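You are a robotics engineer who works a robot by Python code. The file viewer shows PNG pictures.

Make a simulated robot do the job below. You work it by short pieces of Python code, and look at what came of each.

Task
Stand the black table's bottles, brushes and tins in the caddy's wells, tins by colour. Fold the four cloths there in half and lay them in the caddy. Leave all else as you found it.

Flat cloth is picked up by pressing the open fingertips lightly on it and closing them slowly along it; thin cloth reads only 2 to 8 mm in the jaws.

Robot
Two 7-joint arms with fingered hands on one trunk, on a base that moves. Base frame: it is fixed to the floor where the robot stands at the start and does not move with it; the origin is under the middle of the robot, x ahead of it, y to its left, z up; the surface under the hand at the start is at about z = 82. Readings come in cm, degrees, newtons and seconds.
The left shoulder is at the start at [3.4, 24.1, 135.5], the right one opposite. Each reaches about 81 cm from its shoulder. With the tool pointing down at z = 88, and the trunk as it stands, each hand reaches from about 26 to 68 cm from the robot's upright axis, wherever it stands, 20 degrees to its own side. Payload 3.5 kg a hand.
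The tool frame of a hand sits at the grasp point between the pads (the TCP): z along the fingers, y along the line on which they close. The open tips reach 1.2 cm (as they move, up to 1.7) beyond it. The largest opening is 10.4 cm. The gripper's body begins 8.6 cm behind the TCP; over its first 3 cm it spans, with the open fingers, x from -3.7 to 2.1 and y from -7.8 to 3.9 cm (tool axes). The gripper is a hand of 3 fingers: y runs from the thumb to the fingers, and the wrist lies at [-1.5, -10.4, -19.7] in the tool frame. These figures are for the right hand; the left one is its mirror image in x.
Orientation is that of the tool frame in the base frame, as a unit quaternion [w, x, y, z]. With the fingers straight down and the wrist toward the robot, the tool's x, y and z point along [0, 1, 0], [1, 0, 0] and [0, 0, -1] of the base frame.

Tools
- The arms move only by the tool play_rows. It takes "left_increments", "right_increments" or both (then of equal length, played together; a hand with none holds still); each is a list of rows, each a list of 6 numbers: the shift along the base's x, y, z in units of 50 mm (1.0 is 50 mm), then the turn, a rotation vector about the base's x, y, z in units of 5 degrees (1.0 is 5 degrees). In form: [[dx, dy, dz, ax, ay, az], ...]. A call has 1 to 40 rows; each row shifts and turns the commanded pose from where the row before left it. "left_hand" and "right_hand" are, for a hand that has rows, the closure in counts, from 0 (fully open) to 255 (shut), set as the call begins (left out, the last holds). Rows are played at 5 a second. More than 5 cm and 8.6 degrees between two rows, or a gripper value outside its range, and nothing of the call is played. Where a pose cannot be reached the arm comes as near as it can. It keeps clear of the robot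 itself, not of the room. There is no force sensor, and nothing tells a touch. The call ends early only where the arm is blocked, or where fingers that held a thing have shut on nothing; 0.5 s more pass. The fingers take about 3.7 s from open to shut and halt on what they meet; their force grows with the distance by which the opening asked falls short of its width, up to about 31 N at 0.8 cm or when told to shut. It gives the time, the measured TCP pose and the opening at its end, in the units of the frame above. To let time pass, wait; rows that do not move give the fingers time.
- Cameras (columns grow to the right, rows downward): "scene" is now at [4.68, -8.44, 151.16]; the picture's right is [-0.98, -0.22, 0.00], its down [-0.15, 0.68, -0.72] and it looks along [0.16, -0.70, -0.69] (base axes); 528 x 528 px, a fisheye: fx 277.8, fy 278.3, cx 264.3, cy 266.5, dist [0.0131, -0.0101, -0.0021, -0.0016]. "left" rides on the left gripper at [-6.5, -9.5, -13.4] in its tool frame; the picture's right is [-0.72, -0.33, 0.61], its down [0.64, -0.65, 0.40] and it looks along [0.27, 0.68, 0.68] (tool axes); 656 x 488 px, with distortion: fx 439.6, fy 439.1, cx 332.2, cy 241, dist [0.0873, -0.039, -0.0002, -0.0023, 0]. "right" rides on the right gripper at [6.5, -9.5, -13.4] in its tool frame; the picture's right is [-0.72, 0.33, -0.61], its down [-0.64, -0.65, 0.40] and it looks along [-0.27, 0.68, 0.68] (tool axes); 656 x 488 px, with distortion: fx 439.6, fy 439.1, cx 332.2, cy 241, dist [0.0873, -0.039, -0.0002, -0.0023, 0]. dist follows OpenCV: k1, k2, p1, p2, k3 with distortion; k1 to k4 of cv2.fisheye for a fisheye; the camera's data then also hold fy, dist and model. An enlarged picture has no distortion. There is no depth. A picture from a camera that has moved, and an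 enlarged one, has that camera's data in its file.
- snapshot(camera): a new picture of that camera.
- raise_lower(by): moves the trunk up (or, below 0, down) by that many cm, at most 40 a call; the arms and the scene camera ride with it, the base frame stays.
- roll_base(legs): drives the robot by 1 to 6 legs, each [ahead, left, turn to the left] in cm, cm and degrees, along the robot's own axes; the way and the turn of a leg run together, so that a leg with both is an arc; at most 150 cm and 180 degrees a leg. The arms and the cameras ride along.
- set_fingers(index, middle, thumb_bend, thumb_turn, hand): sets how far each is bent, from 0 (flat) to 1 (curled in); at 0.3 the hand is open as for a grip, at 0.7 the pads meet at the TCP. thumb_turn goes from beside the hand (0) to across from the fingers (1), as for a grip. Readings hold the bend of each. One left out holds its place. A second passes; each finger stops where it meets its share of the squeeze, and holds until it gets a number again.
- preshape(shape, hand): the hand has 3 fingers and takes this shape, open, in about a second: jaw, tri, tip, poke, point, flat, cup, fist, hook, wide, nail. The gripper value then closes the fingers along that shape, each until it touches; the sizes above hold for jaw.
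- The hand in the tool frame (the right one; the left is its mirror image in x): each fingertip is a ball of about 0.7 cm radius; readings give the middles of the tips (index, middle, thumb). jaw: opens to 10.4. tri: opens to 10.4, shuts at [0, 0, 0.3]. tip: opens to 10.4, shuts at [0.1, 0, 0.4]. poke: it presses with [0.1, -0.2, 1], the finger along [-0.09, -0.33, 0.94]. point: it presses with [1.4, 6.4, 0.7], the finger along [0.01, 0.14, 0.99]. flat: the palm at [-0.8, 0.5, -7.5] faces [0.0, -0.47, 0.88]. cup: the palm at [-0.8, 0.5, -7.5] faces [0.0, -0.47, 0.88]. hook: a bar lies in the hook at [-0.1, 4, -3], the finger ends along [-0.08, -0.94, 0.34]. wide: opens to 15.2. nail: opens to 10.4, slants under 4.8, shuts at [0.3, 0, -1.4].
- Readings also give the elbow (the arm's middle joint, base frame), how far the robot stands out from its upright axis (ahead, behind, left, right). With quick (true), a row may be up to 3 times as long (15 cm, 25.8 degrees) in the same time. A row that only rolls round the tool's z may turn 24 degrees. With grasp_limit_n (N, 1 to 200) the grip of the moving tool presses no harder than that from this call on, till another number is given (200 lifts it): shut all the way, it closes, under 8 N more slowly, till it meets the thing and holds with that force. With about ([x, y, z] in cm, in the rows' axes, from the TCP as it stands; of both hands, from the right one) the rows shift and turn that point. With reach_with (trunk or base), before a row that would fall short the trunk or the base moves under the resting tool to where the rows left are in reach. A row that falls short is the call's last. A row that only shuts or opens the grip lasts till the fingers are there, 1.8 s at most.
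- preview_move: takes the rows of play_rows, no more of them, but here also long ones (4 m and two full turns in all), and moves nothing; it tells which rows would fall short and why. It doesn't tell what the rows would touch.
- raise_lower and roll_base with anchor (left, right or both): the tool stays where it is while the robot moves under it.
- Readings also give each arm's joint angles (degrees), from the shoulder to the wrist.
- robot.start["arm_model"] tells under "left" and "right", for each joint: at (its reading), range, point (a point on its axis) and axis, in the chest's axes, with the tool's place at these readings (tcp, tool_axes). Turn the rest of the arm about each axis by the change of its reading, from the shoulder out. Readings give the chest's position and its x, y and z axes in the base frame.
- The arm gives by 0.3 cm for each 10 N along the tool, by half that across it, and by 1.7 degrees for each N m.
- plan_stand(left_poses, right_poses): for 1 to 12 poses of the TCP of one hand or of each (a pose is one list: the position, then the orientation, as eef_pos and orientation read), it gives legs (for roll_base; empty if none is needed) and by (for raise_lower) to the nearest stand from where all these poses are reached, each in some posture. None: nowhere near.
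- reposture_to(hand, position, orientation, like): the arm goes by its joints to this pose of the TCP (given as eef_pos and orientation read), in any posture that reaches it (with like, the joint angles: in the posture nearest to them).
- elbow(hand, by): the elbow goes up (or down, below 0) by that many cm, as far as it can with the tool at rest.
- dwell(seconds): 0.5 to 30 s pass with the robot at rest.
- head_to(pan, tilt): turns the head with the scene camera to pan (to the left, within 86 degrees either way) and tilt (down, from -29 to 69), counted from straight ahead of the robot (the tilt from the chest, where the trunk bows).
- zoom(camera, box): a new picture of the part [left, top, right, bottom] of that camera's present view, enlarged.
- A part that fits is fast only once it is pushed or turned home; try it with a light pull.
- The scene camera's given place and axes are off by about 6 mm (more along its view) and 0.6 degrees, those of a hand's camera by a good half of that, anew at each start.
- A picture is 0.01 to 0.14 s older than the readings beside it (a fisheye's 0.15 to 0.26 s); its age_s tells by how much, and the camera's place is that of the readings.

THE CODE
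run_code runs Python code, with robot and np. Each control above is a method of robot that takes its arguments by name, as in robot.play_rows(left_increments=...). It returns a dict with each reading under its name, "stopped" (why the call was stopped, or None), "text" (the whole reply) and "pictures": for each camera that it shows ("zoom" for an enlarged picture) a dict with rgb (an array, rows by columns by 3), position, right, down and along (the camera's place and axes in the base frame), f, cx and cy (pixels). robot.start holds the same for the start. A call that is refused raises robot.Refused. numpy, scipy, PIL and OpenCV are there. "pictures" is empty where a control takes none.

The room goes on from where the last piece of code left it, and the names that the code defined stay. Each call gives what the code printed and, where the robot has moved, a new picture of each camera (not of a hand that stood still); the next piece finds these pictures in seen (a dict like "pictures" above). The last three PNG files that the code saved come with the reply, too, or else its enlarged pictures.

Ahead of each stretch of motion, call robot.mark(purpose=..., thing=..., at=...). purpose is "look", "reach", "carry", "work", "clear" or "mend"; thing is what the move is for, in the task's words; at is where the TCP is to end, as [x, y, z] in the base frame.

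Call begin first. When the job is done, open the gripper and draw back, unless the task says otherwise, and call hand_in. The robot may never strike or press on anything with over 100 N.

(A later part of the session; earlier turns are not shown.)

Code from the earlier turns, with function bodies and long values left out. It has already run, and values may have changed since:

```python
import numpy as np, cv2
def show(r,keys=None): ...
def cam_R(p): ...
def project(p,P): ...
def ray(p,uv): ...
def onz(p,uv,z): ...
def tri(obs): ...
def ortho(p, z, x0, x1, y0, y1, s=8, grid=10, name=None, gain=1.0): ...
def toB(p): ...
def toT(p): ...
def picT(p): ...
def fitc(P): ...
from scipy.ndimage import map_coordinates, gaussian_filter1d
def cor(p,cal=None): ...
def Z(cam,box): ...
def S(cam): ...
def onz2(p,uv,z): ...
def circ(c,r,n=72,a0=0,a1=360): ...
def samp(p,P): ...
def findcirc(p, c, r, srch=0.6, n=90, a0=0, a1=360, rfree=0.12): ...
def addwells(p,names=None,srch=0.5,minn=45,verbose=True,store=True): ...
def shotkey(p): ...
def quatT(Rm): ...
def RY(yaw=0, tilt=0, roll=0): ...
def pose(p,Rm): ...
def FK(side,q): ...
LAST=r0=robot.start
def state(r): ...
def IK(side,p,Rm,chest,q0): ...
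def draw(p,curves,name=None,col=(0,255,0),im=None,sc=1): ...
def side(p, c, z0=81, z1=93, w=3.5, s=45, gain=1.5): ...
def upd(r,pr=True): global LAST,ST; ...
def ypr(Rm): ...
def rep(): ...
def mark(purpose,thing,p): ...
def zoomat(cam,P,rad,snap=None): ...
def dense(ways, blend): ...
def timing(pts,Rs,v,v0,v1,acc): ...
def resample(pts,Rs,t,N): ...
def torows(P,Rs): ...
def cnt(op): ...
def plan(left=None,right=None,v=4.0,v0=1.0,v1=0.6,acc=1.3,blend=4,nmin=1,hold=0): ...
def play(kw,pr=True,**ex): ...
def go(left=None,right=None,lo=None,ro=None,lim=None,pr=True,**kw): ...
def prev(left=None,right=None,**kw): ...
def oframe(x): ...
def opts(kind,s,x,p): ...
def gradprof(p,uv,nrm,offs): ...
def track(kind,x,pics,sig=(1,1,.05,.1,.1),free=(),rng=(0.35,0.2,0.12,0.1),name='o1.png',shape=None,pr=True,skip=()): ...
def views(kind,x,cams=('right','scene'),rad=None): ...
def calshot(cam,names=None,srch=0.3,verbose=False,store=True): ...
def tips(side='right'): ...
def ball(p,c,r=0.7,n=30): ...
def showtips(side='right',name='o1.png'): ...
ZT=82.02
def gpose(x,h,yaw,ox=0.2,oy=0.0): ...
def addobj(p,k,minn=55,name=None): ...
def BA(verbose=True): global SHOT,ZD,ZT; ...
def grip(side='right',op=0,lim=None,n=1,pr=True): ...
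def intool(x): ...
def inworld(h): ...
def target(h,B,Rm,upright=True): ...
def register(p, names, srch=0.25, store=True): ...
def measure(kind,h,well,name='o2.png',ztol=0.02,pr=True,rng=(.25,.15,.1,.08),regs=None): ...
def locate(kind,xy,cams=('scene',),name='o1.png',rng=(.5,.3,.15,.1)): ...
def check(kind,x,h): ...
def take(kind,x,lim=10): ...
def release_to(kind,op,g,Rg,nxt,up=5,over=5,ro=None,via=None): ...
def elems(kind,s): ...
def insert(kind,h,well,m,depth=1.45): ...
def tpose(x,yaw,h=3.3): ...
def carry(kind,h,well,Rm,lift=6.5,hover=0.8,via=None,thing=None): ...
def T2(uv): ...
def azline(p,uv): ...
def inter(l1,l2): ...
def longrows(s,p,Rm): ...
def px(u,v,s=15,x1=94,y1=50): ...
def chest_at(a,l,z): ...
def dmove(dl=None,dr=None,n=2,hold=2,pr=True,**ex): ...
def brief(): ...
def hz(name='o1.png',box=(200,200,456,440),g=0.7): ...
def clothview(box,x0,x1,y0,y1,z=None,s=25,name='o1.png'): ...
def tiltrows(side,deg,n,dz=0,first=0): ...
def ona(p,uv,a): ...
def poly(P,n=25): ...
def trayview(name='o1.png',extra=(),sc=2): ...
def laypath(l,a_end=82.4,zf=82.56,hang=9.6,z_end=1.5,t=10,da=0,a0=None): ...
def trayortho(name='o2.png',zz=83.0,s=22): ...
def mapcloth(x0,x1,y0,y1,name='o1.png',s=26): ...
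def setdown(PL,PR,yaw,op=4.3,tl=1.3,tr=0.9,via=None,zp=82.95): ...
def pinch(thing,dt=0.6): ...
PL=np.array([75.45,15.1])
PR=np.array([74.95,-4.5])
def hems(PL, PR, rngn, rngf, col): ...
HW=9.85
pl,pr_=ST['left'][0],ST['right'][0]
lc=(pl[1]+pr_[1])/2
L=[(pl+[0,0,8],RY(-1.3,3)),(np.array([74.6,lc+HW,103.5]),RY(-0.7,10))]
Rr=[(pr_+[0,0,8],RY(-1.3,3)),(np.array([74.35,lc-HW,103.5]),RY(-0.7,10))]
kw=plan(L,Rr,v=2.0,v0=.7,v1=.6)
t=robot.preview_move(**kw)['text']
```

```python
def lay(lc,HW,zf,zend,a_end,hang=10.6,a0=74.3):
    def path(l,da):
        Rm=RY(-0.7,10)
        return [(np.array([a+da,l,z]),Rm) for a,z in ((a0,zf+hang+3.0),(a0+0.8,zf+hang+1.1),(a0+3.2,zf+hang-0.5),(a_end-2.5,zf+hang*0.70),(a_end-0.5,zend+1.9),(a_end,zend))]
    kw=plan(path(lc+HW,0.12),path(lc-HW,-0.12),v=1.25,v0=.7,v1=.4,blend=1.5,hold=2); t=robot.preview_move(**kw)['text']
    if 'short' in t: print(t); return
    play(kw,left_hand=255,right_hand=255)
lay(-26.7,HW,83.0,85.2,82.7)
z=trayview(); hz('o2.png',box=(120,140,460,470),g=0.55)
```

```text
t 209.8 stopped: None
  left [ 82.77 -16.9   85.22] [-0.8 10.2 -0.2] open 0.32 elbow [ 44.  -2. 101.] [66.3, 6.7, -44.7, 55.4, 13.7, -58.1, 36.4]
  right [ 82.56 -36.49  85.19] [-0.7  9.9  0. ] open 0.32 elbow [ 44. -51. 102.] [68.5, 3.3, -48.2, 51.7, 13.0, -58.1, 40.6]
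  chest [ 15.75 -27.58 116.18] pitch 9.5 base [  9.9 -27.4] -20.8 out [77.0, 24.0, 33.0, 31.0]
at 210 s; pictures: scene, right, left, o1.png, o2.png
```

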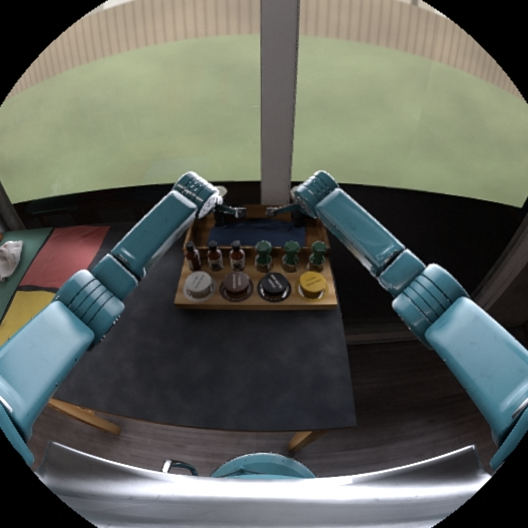

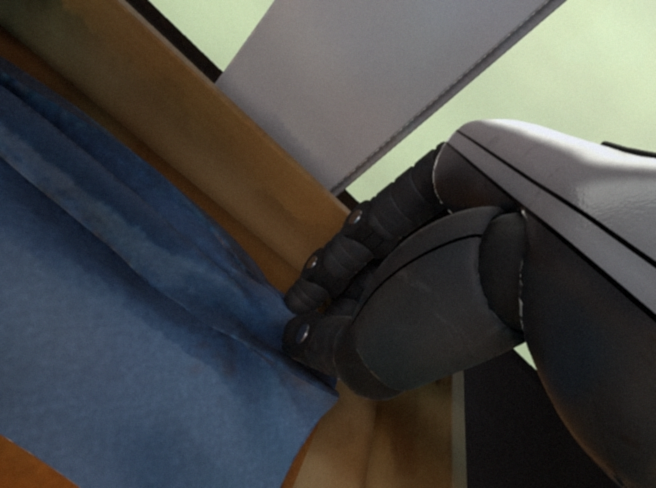

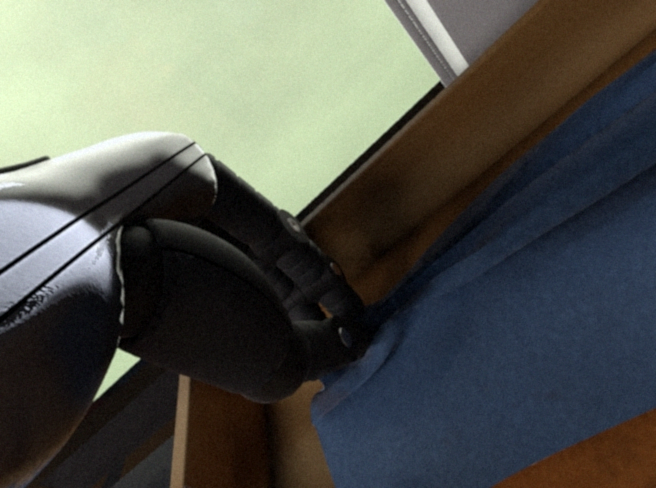

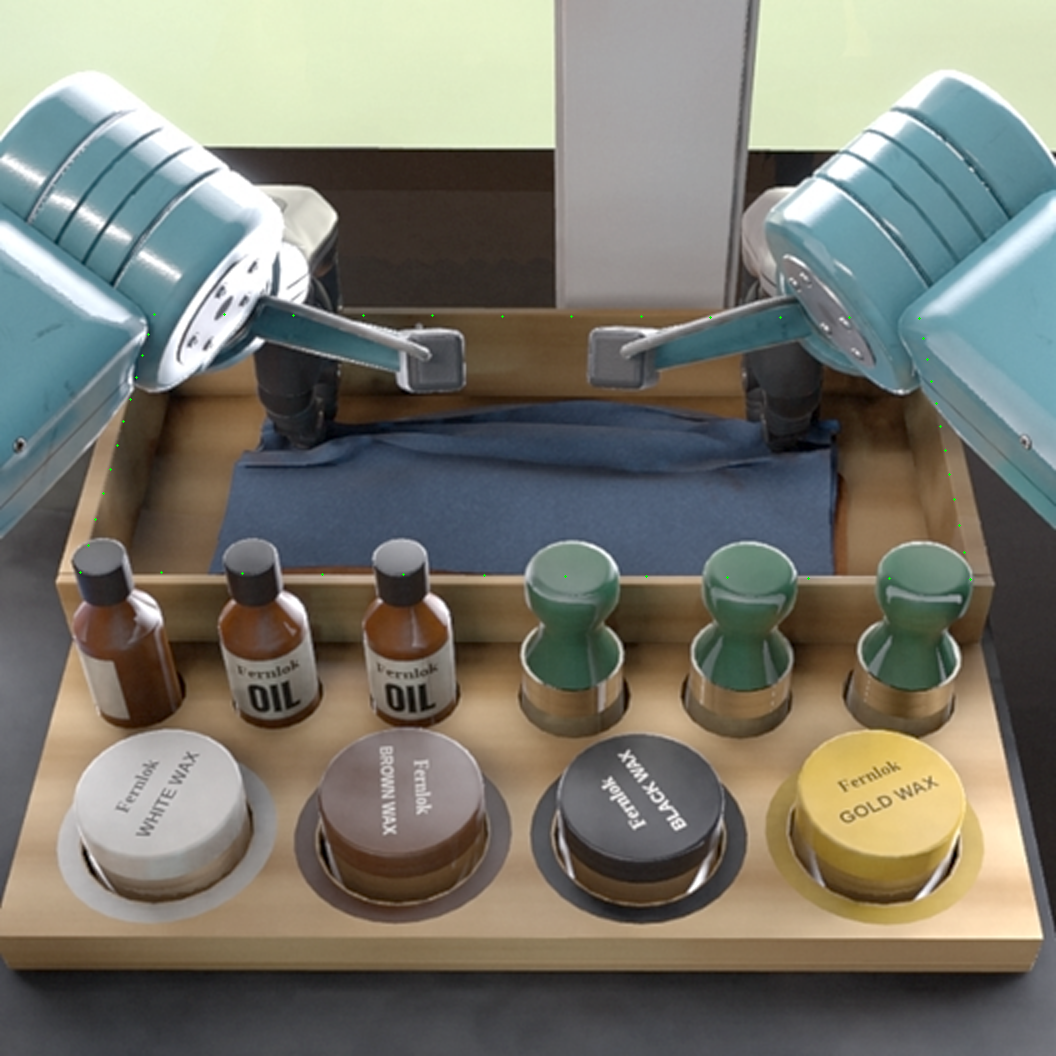

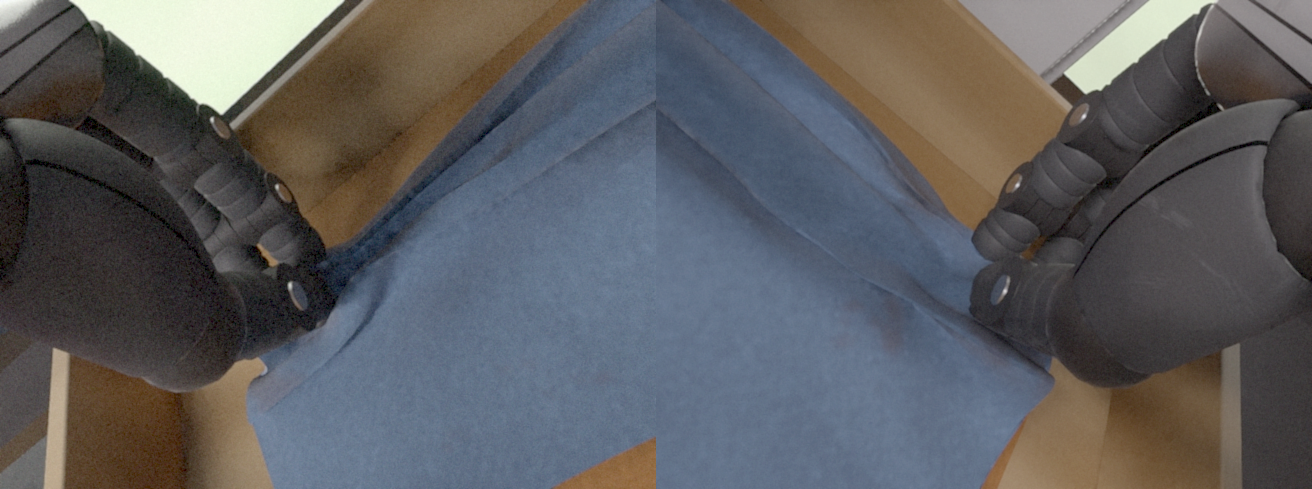

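```python
trayortho(zz=83.4,s=26)
```

```text
at 210 s; pictures: o2.png
```

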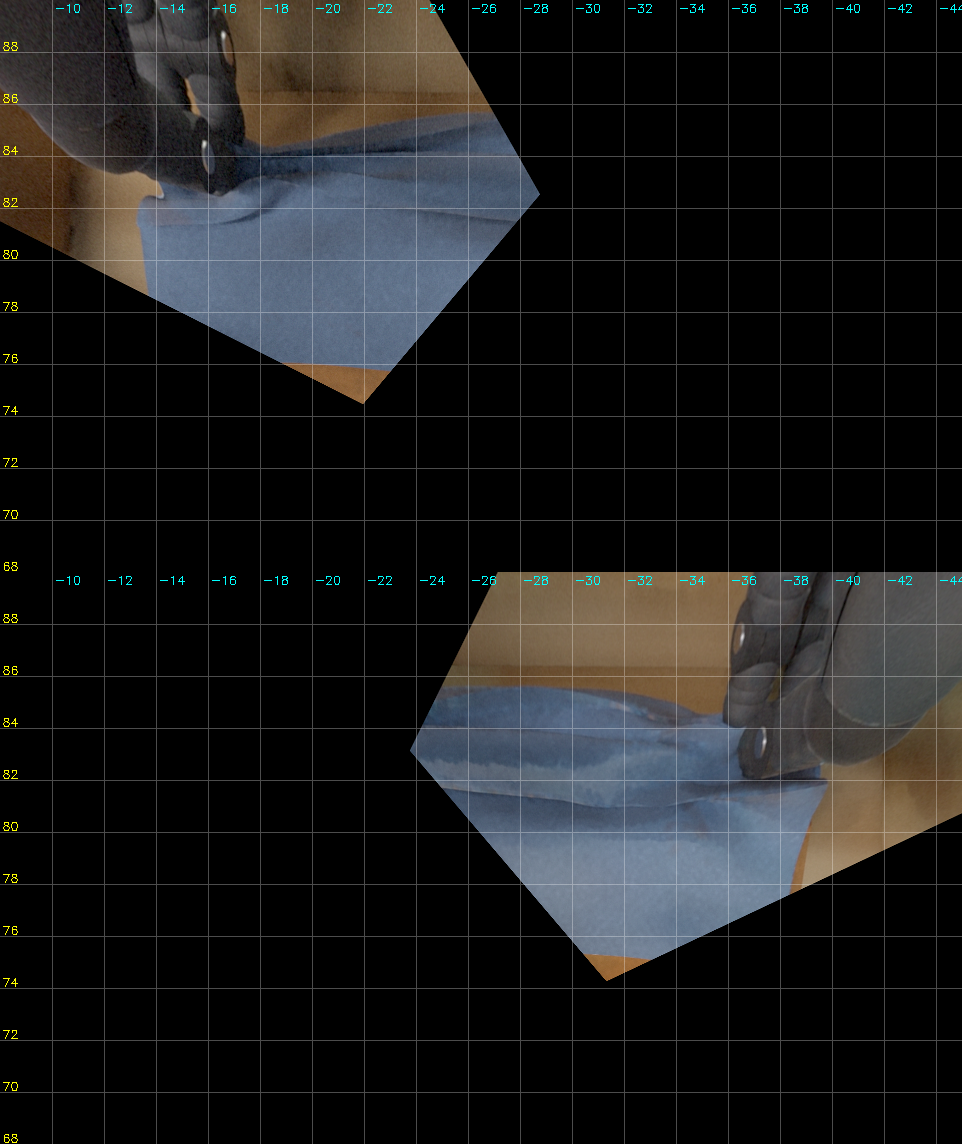

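```python
def both(pts,lc,HW,t=10):
    Rm=RY(-0.7,t)
    return [[(np.array([a+da,l,z]),Rm) for a,z in pts] for l,da in ((lc+HW,0.12),(lc-HW,-0.12))]
mark('mend','blue cloth',[82.7,-36.5,85.2])
L,Rr=both([(79,91),(75.5,96),(73.8,97.3)],-26.7,HW)
go(L,Rr,v=1.8,v0=.7,v1=.5,blend=2,lo=0,ro=0,hold=2,pr=False)
z=trayview('o3.png')
def lay(lc,HW,zf,zend,a_end,a0=73.7):
    L,Rr=both([(a0,zf+12.4),(a0+1.0,zf+10.3),(a_end,zend)],lc,HW)
    kw=plan(L,Rr,v=1.1,v0=.6,v1=.4,blend=1.0,hold=2); t=robot.preview_move(**kw)['text']
    if 'short' in t: print(t); return
    play(kw,left_hand=255,right_hand=255)
lay(-26.7,HW,83.0,85.1,82.8)
z=trayview(); trayortho(zz=83.4,s=26)
```

```text
t 216.5 stopped: None
  left [ 82.9  -16.84  85.09] [-0.8  9.9  0. ] open 0.32 elbow [ 44.  -2. 101.] [66.7, 6.4, -44.6, 54.4, 14.1, -57.9, 36.0]
  right [ 82.66 -36.54  85.17] [-0.7 10.4 -0. ] open 0.32 elbow [ 44. -52. 102.] [68.6, 3.7, -49.2, 51.9, 13.2, -57.7, 41.4]
  chest [ 15.76 -27.59 116.14] pitch 9.6 base [  9.9 -27.4] -20.8 out [77.0, 24.0, 33.0, 32.0]
at 217 s; pictures: scene, o3.png, o1.png, o2.png
```

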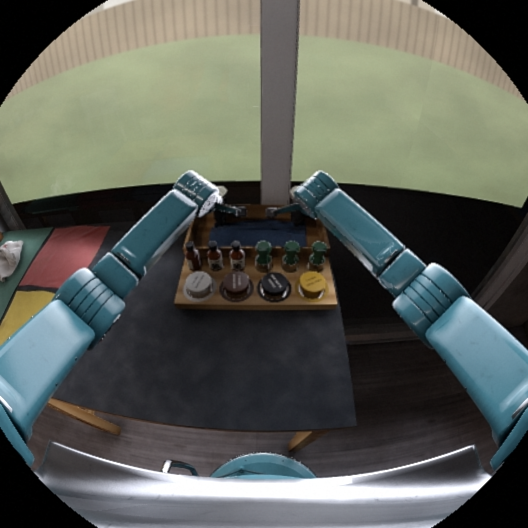

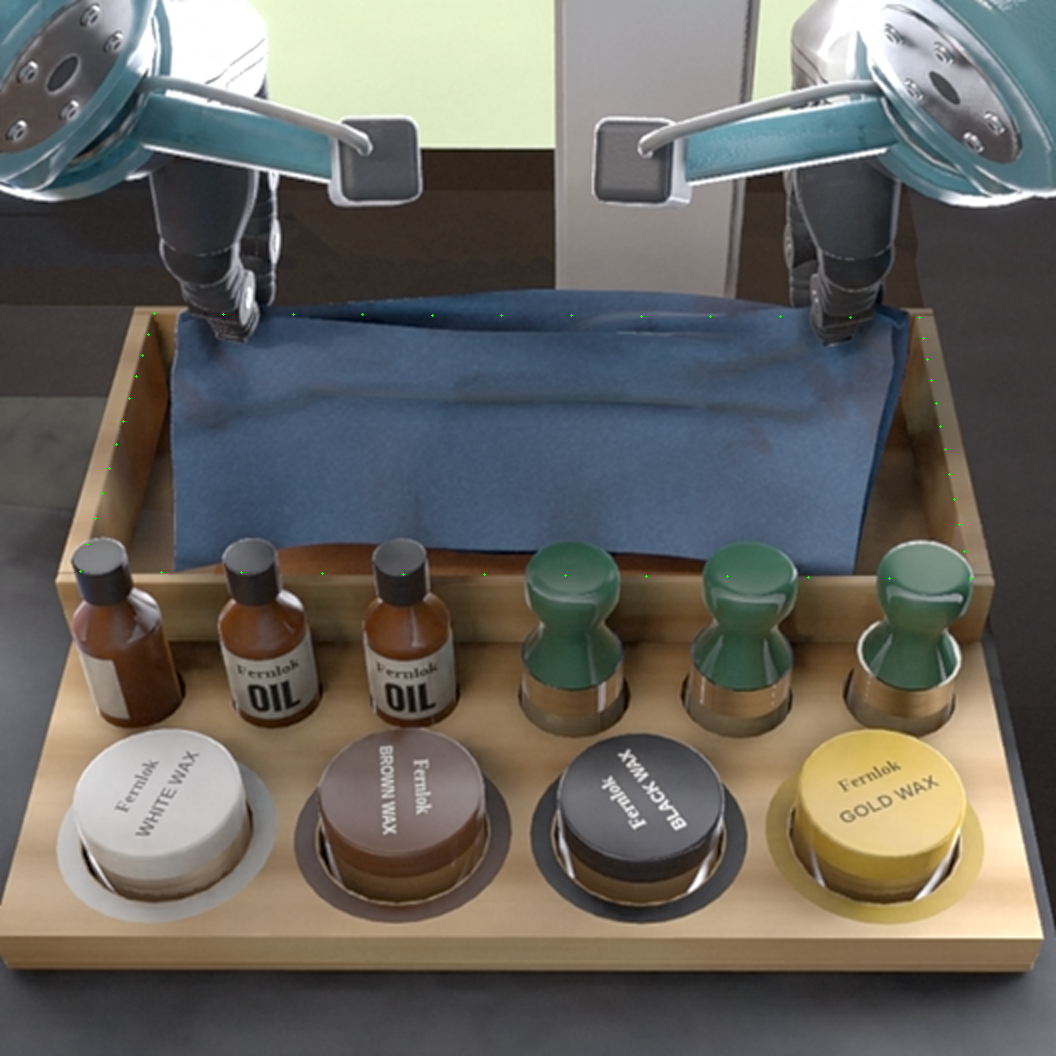

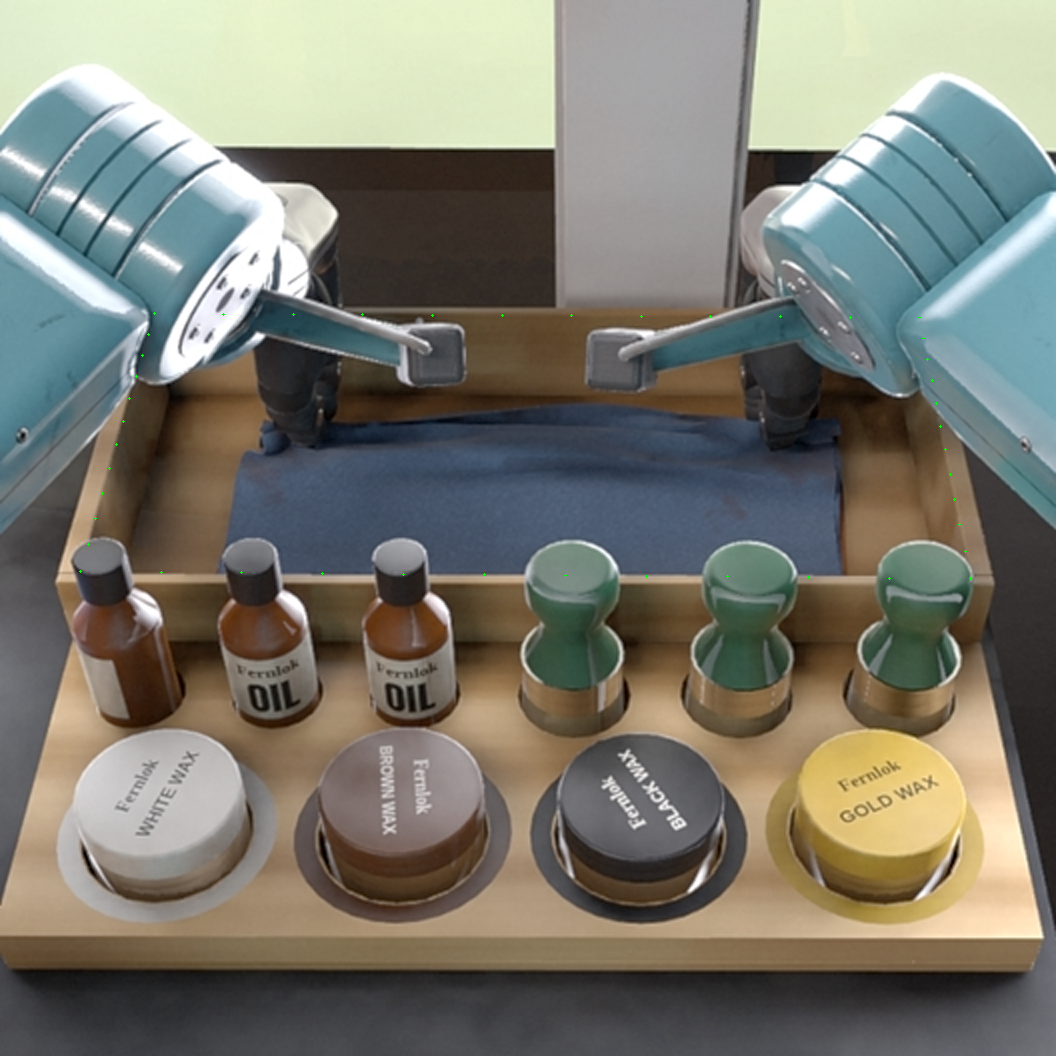

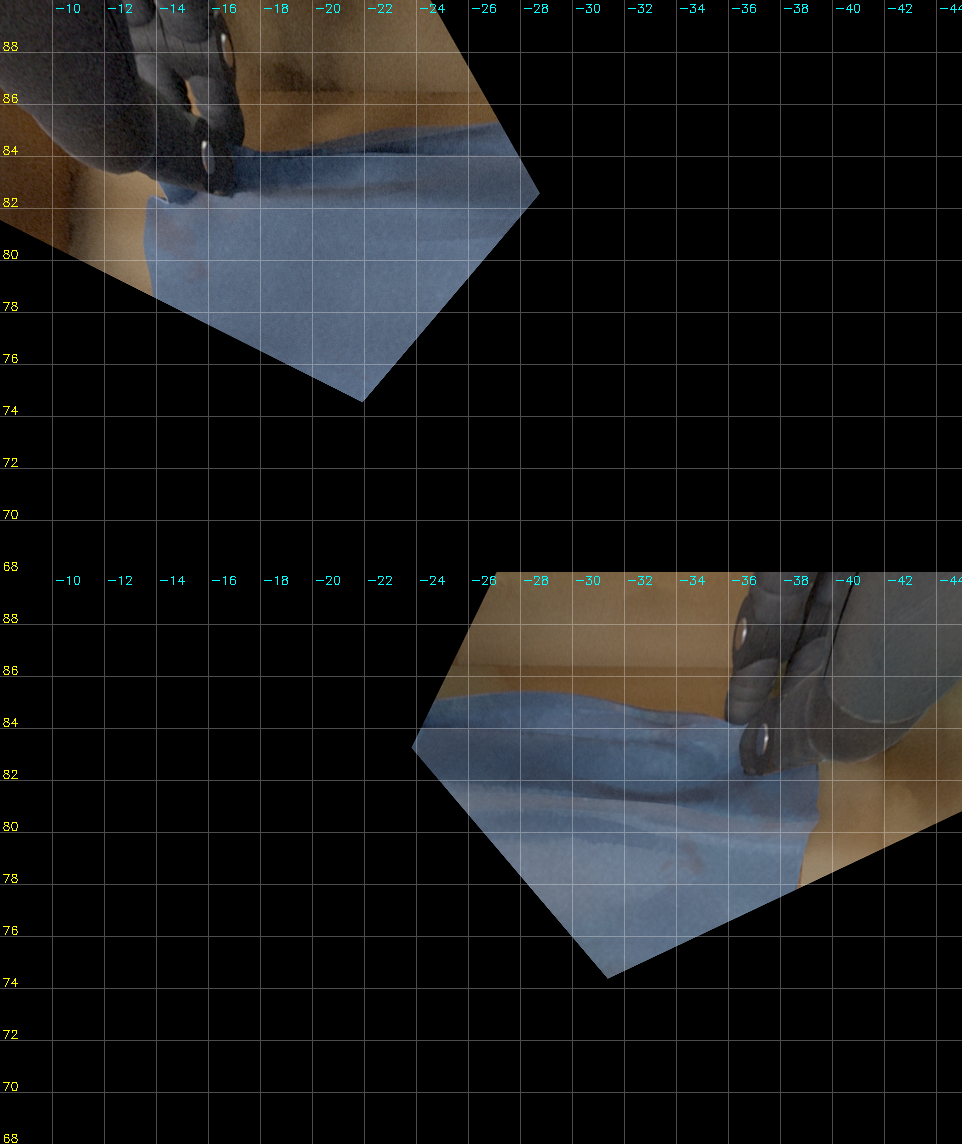

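```python
def letgo(thing,op=2.0,back=8,up=13.5):
    pl,pr_=ST['left'][0],ST['right'][0]
    mark('clear',thing,pr_+[-back,0,up])
    play({'left_increments':[[0.]*6],'right_increments':[[0.]*6]},pr=False,left_hand=cnt(op),right_hand=cnt(op)); brief()
    hz('o3.png',box=(120,140,460,470),g=0.55)
    go([pl+[-0.2,0,5],(pl+[-back,0,up],RY(-0.7,2))],[pr_+[-0.2,0,5],(pr_+[-back,0,up],RY(-0.7,2))],v=3,v0=.7,blend=2.5,hold=1)
letgo('blue cloth')
z=trayview(); trayortho(zz=83.4,s=26)
```

```text
left [ 82.9  -16.81  85.09] [-0.8  9.9  0. ] open 2.1 [[-0.61, 1.67, 0.4], [1.11, 1.67, 0.41], [-0.01, -1.82, 0.33]] [0.62, 0.62, 0.62, 1.0]
right [ 82.65 -36.56  85.16] [-0.7 10.4 -0. ] open 1.85 [[0.66, 1.7, 0.39], [-1.11, 1.68, 0.45], [0.03, -1.81, 0.34]] [0.62, 0.62, 0.63, 1.0]
t 217.5 None
t 220.5 stopped: None
  left [ 74.96 -16.85  98.63] [-0.7  2.2  0.2] open 2.13 elbow [ 45.   1. 104.] [72.5, 12.6, -41.1, 82.5, 24.7, -93.1, 37.3]
  right [ 74.63 -36.51  98.7 ] [-0.7  1.8  0.2] open 1.89 elbow [ 46. -55. 105.] [74.5, 9.8, -44.2, 80.3, 24.7, -93.3, 40.8]
  chest [ 15.72 -27.58 116.24] pitch 9.5 base [  9.9 -27.4] -20.8 out [71.0, 24.0, 36.0, 34.0]
at 221 s; pictures: scene, right, left, o3.png, o1.png, o2.png
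```

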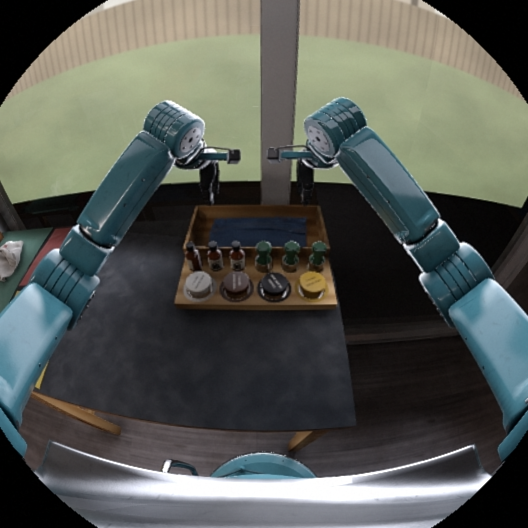

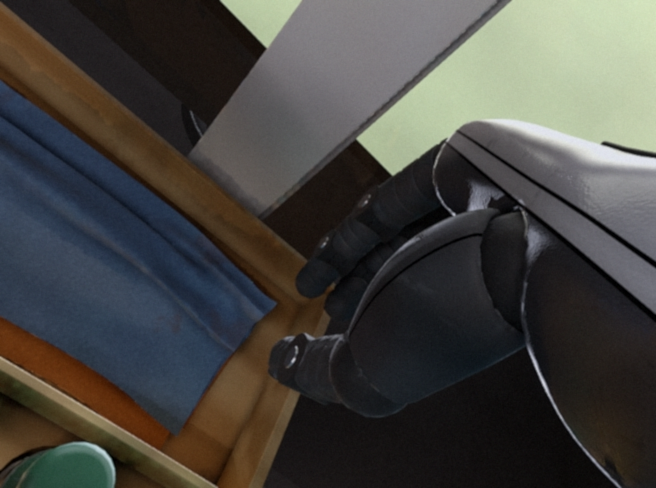

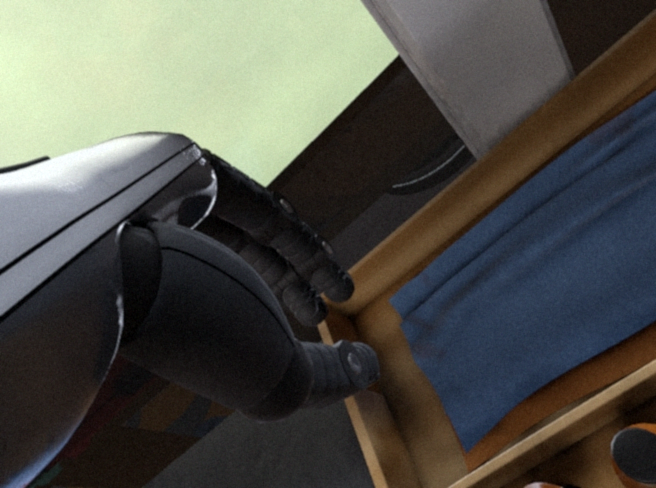

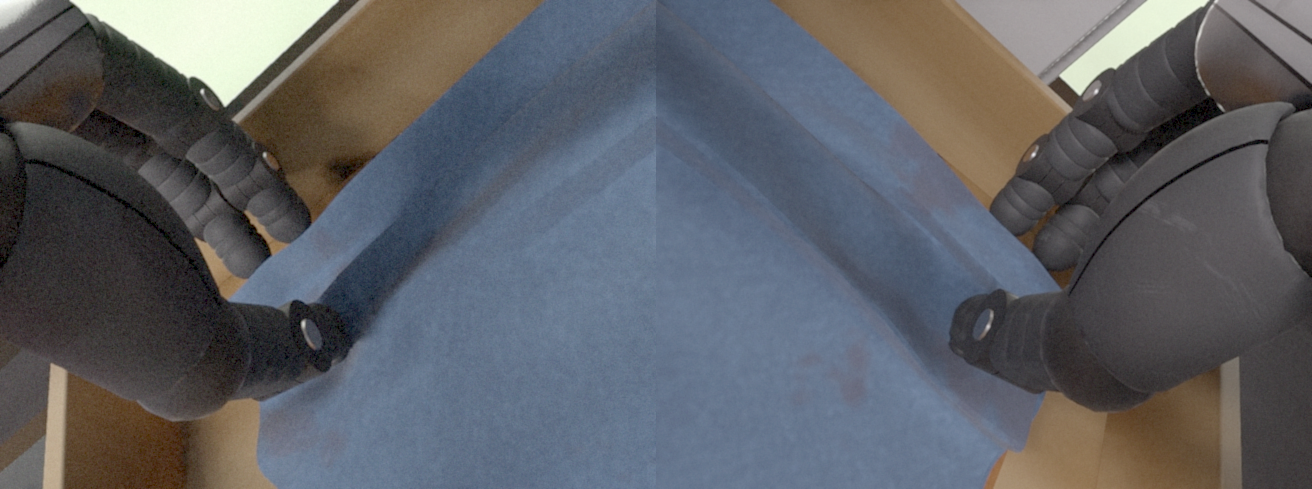

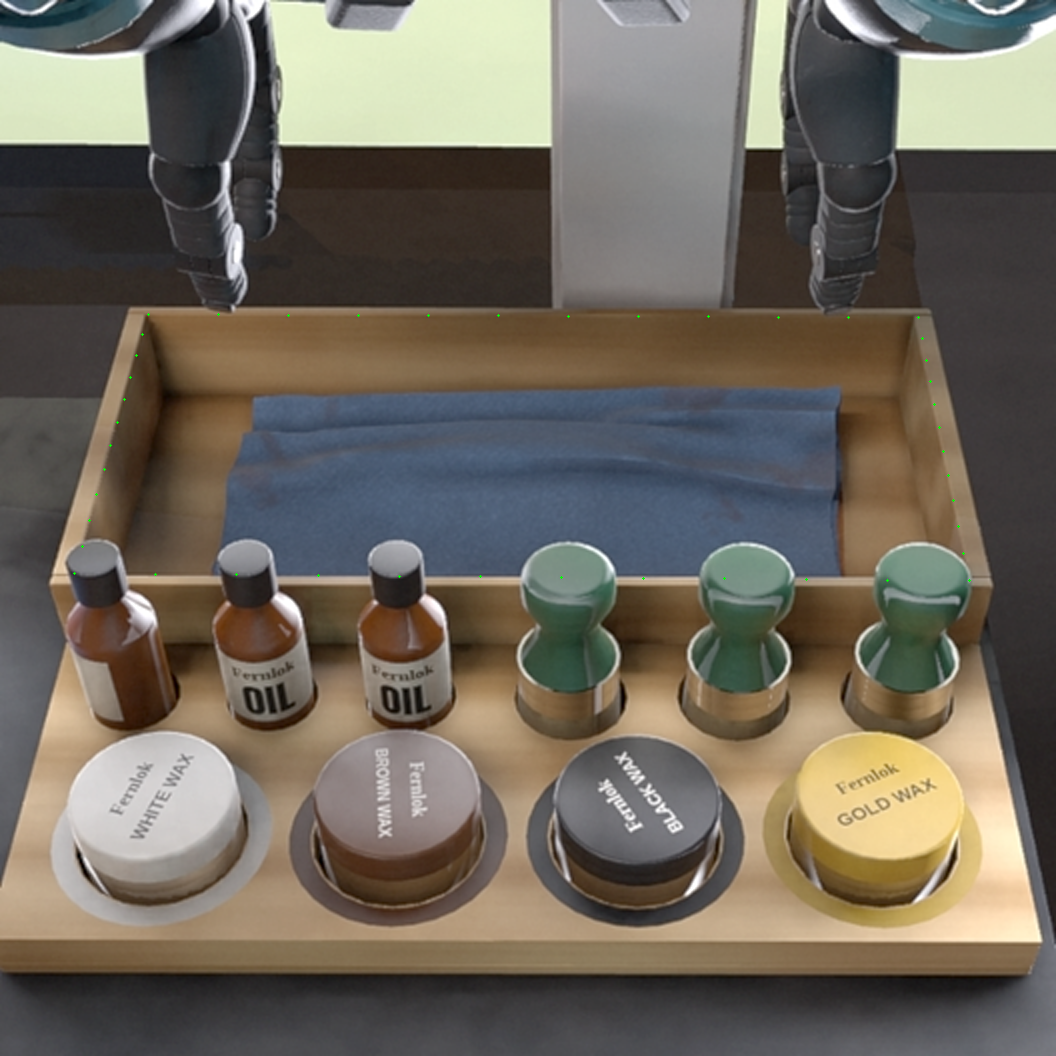

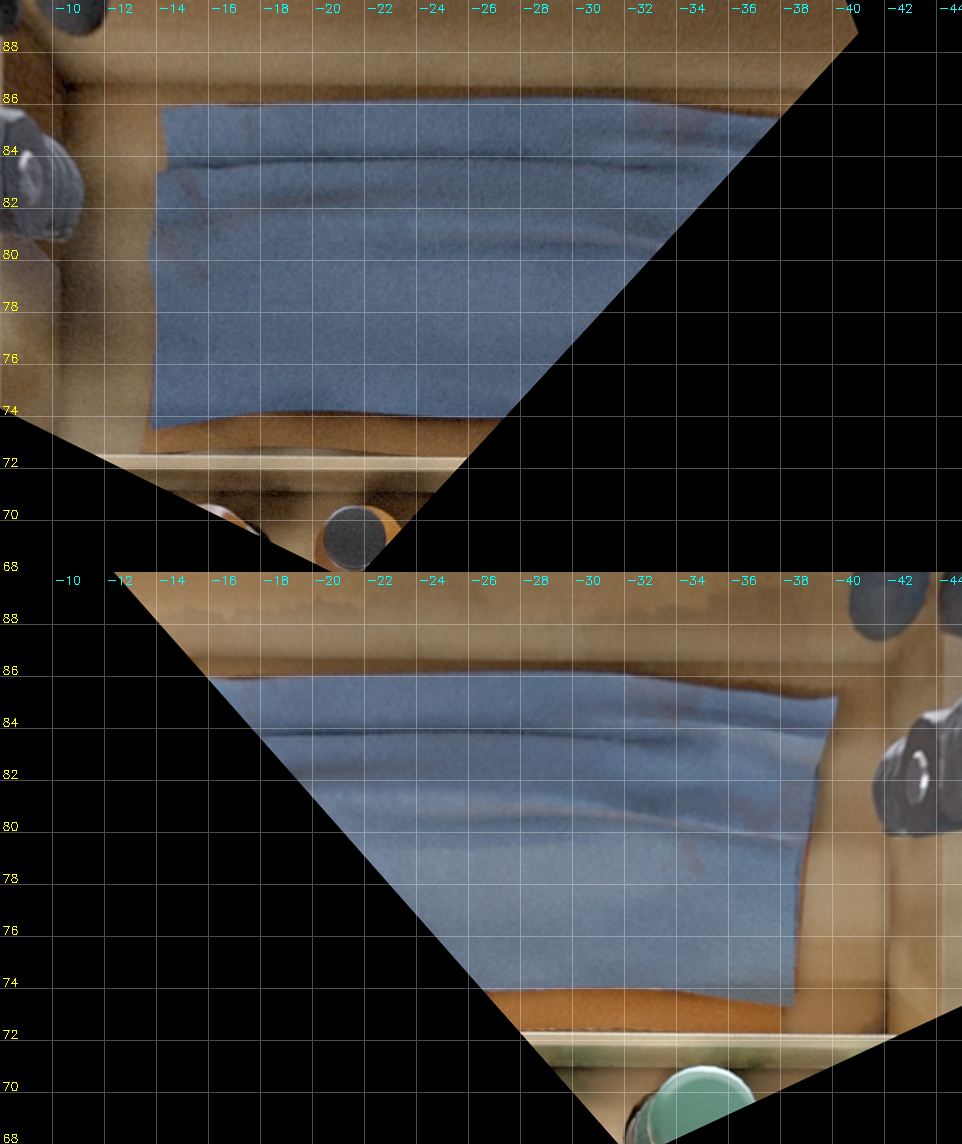

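```python
mark('reach','red cloth',[74.7,22,83])
upd(robot.roll_base(legs=[[0,56,0]]))
mapcloth(58,91,14,50)
```

```text
t 223.9 stopped: None
  left [75.36 38.21 98.61] [-0.7  2.2  0.2] open 2.13 elbow [ 46.  56. 104.] [72.5, 12.6, -41.1, 82.5, 24.7, -93.1, 37.2]
  right [75.05 18.54 98.69] [-0.7  1.7 -0.1] open 1.89 elbow [ 46.   0. 105.] [74.5, 9.8, -44.3, 80.2, 24.6, -93.3, 40.7]
  chest [ 16.12  27.5  116.25] pitch 9.5 base [10.3 27.2] -20.8 out [71.0, 24.0, 36.0, 34.0]
at 224 s; pictures: scene, right, left, o1.png
```

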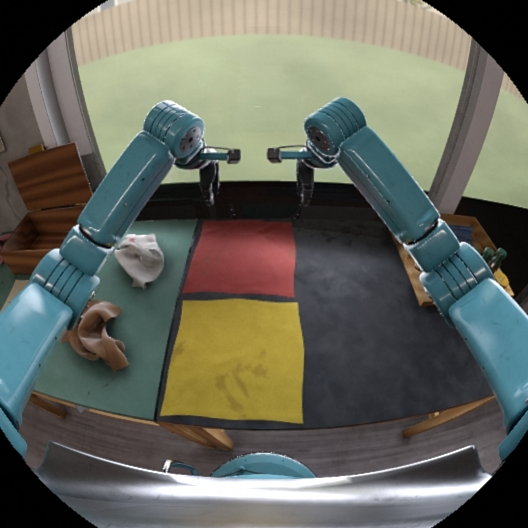

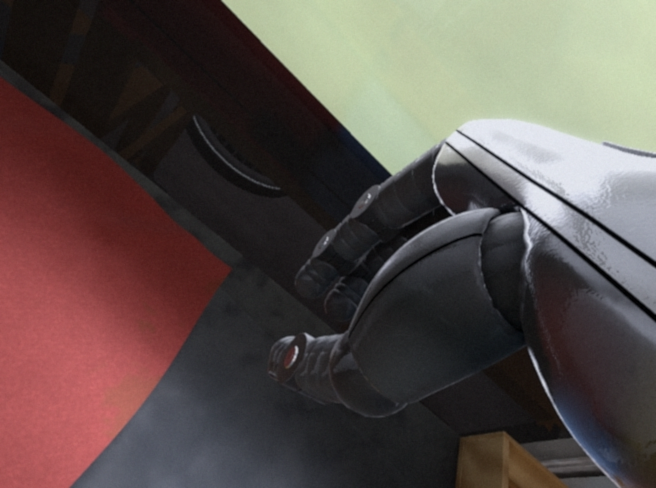

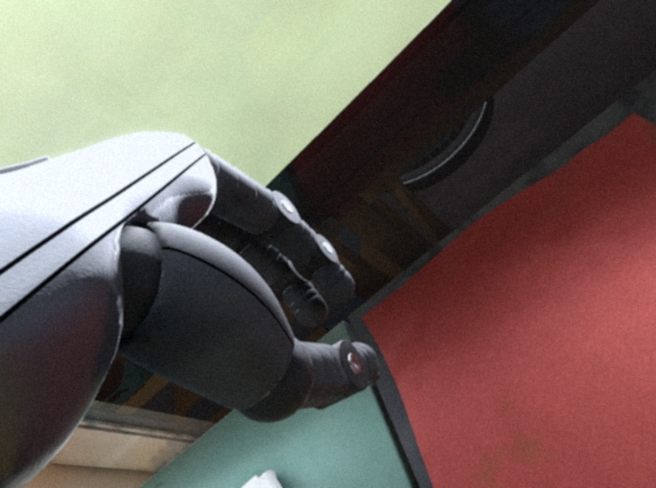

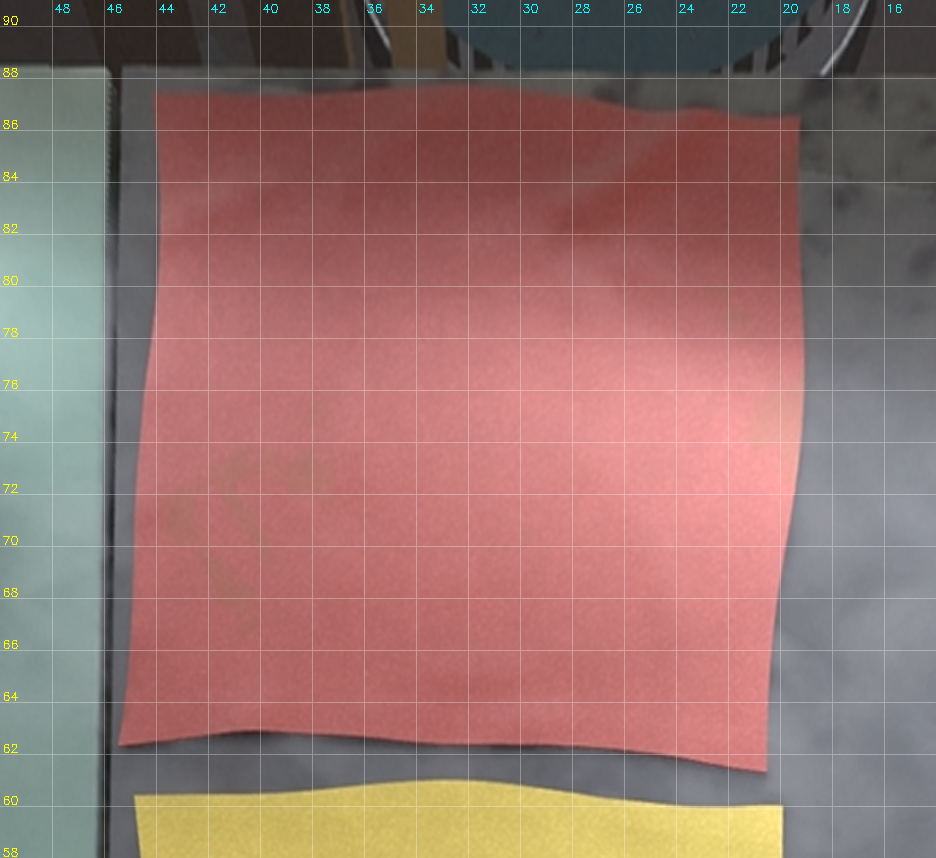

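```python
PL=np.array([75.6,41.65]); PR=np.array([74.6,22.05])
setdown(PL,PR,-2.9,op=5.4,tl=0.3,tr=0.15,zp=82.87)
hems(PL,PR,(61.2,69),(80,88.0),(1,-0.5,-0.5))
if abs(ST['left'][0][2]-83.22)<0.15 and abs(ST['right'][0][2]-83.2)<0.15:
    mark('work','red cloth',ST['right'][0])
    play({'left_increments':[[0.]*6],'right_increments':[[0.]*6]},pr=False,left_hand=cnt(3.6),right_hand=cnt(3.6),grasp_limit_n=12); brief()
    hems(PL,PR,(61.2,69),(80,88.0),(1,-0.5,-0.5))
hz('o2.png',box=(180,170,460,470),g=0.6)
```

```text
left [75.63 41.69 83.88] [-2.9  0.4  0.2] open 5.32 [[-0.57, 3.42, 0.42], [1.12, 3.42, 0.4], [0.02, -3.6, 0.34]] [0.5, 0.49, 0.5, 1.0]
right [74.57 22.01 83.87] [-2.6  0.4 -0.1] open 5.28 [[0.62, 3.42, 0.45], [-1.14, 3.35, 0.46], [0.04, -3.49, 0.28]] [0.49, 0.49, 0.5, 1.0]
t 225.9 None
left [75.63 41.6  83.2 ] [-2.9  0.3 -0.3] open 5.35 [[-0.57, 3.42, 0.42], [1.13, 3.38, 0.32], [0.16, -3.51, 0.32]] [0.5, 0.5, 0.5, 1.0]
right [74.67 22.09 83.19] [-3.1  0.2  0. ] open 5.28 [[0.62, 3.42, 0.45], [-1.14, 3.35, 0.46], [0.04, -3.49, 0.28]] [0.49, 0.49, 0.5, 1.0]
t 227.1 None
elbows [42. 58. 98.] [43.  3. 99.]
hems {'left': [62.68, 87.4], 'right': [61.44, 86.72]}
left [75.69 41.55 83.12] [-3.   0.4 -0.5] open 2.8 [[-0.61, 1.56, 0.33], [1.13, 2.14, 0.24], [-0.14, -1.5, 0.02]] [0.65, 0.59, 0.6, 1.0]
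right [74.79 22.11 83.19] [-3.   0.4 -0.1] open 2.38 [[0.58, 1.63, 0.31], [-1.18, 1.88, 0.33], [0.09, -1.82, 0.25]] [0.64, 0.61, 0.61, 1.0]
t 229.1 None
hems {'left': [63.48, 86.4], 'right': [63.72, 85.92]}
at 230 s; pictures: scene, right, left, o2.png
```

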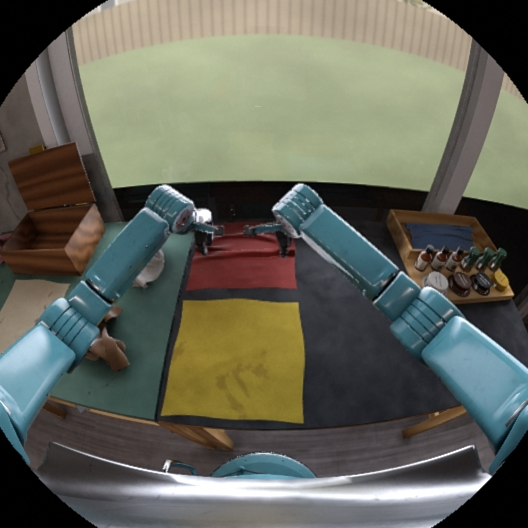

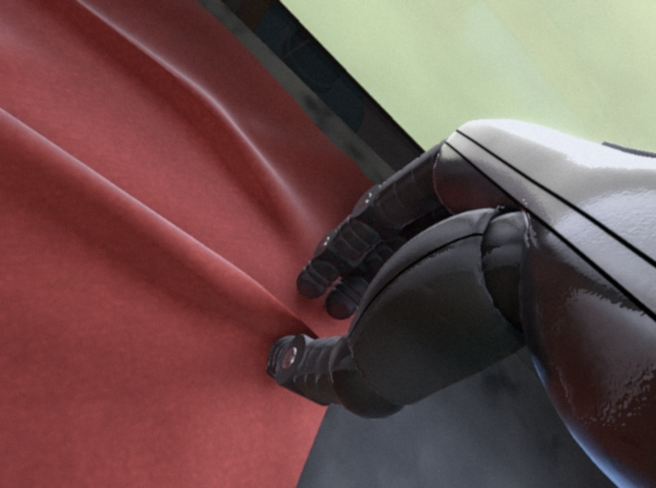

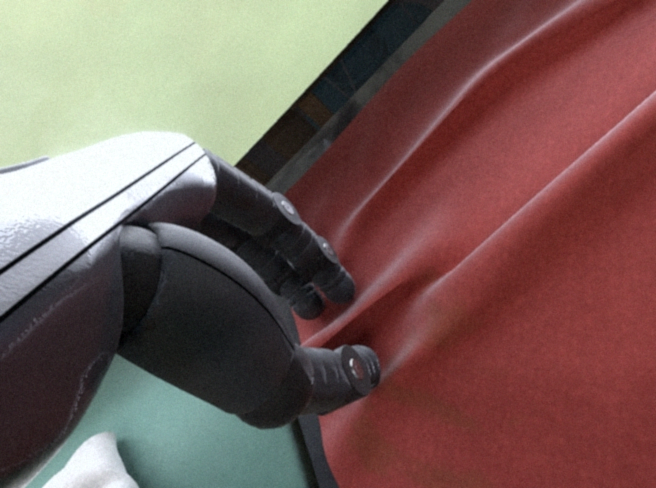

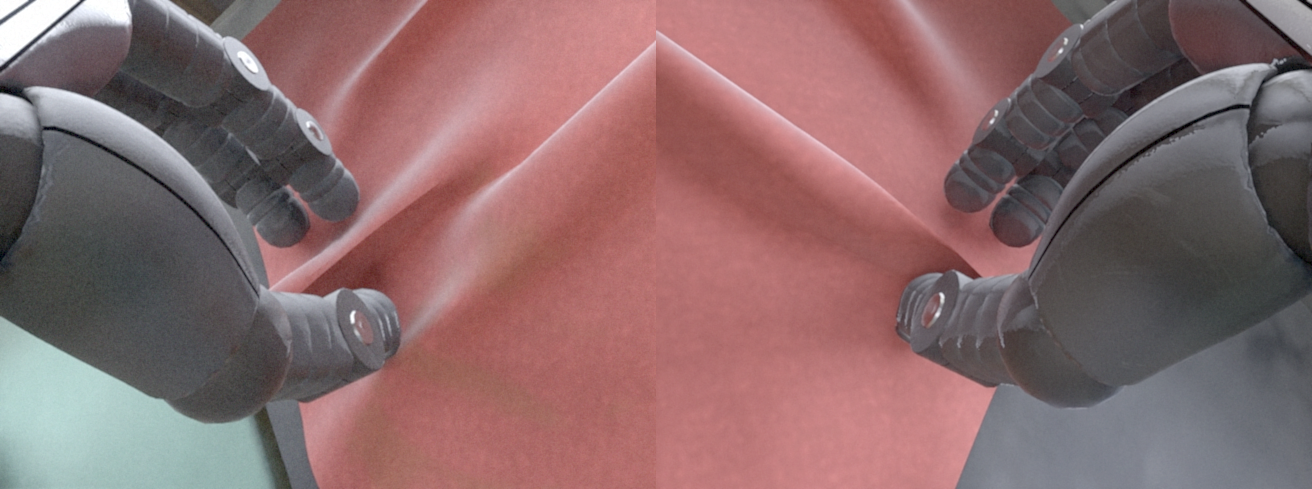

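```python
play({'left_increments':tiltrows('left',0.4,2)+[[0.]*6]*2,'right_increments':[[0.]*6]*4},pr=False,left_hand=255,right_hand=255,grasp_limit_n=12); brief()
hems(PL,PR,(61.2,69),(80,88.0),(1,-0.5,-0.5))
hz('o1.png',box=(220,230,420,410),g=0.6)
dmove([0,0,2.2],[0,0,2.2],n=3,hold=1,left_hand=255,right_hand=255,grasp_limit_n=12)
hz('o2.png',box=(180,170,460,470),g=0.6)
```

```text
left [75.64 41.56 83.08] [-3.   0.8 -0.4] open 1.15 [[-0.55, 0.71, 0.19], [1.15, 1.14, 0.19], [-0.06, -0.61, -0.01]] [0.71, 0.68, 0.66, 1.0]
right [74.68 22.06 83.05] [-3.1  0.1 -0.1] open 0.91 [[0.67, 0.83, 0.22], [-1.05, 0.72, 0.25], [0.09, -0.45, -0.04]] [0.71, 0.71, 0.67, 1.0]
t 230.8 None
hems {'left': [63.56, 85.8], 'right': [64.56, 85.56]}
left [75.59 41.59 85.07] [-3.   0.5 -0.5] open 0.35 [[-0.71, 0.73, 0.38], [1.13, 0.5, 0.21], [-0.19, -0.58, 0.11]] [0.7, 0.71, 0.68, 1.0]
right [74.68 22.05 85.1 ] [-3.1 -0.1 -0.1] open 0.42 [[0.59, 0.76, 0.3], [-1.09, 0.42, 0.37], [0.13, -0.52, 0.11]] [0.7, 0.71, 0.68, 1.0]
t 232.4 None
at 233 s; pictures: scene, right, left, o1.png, o2.png
```

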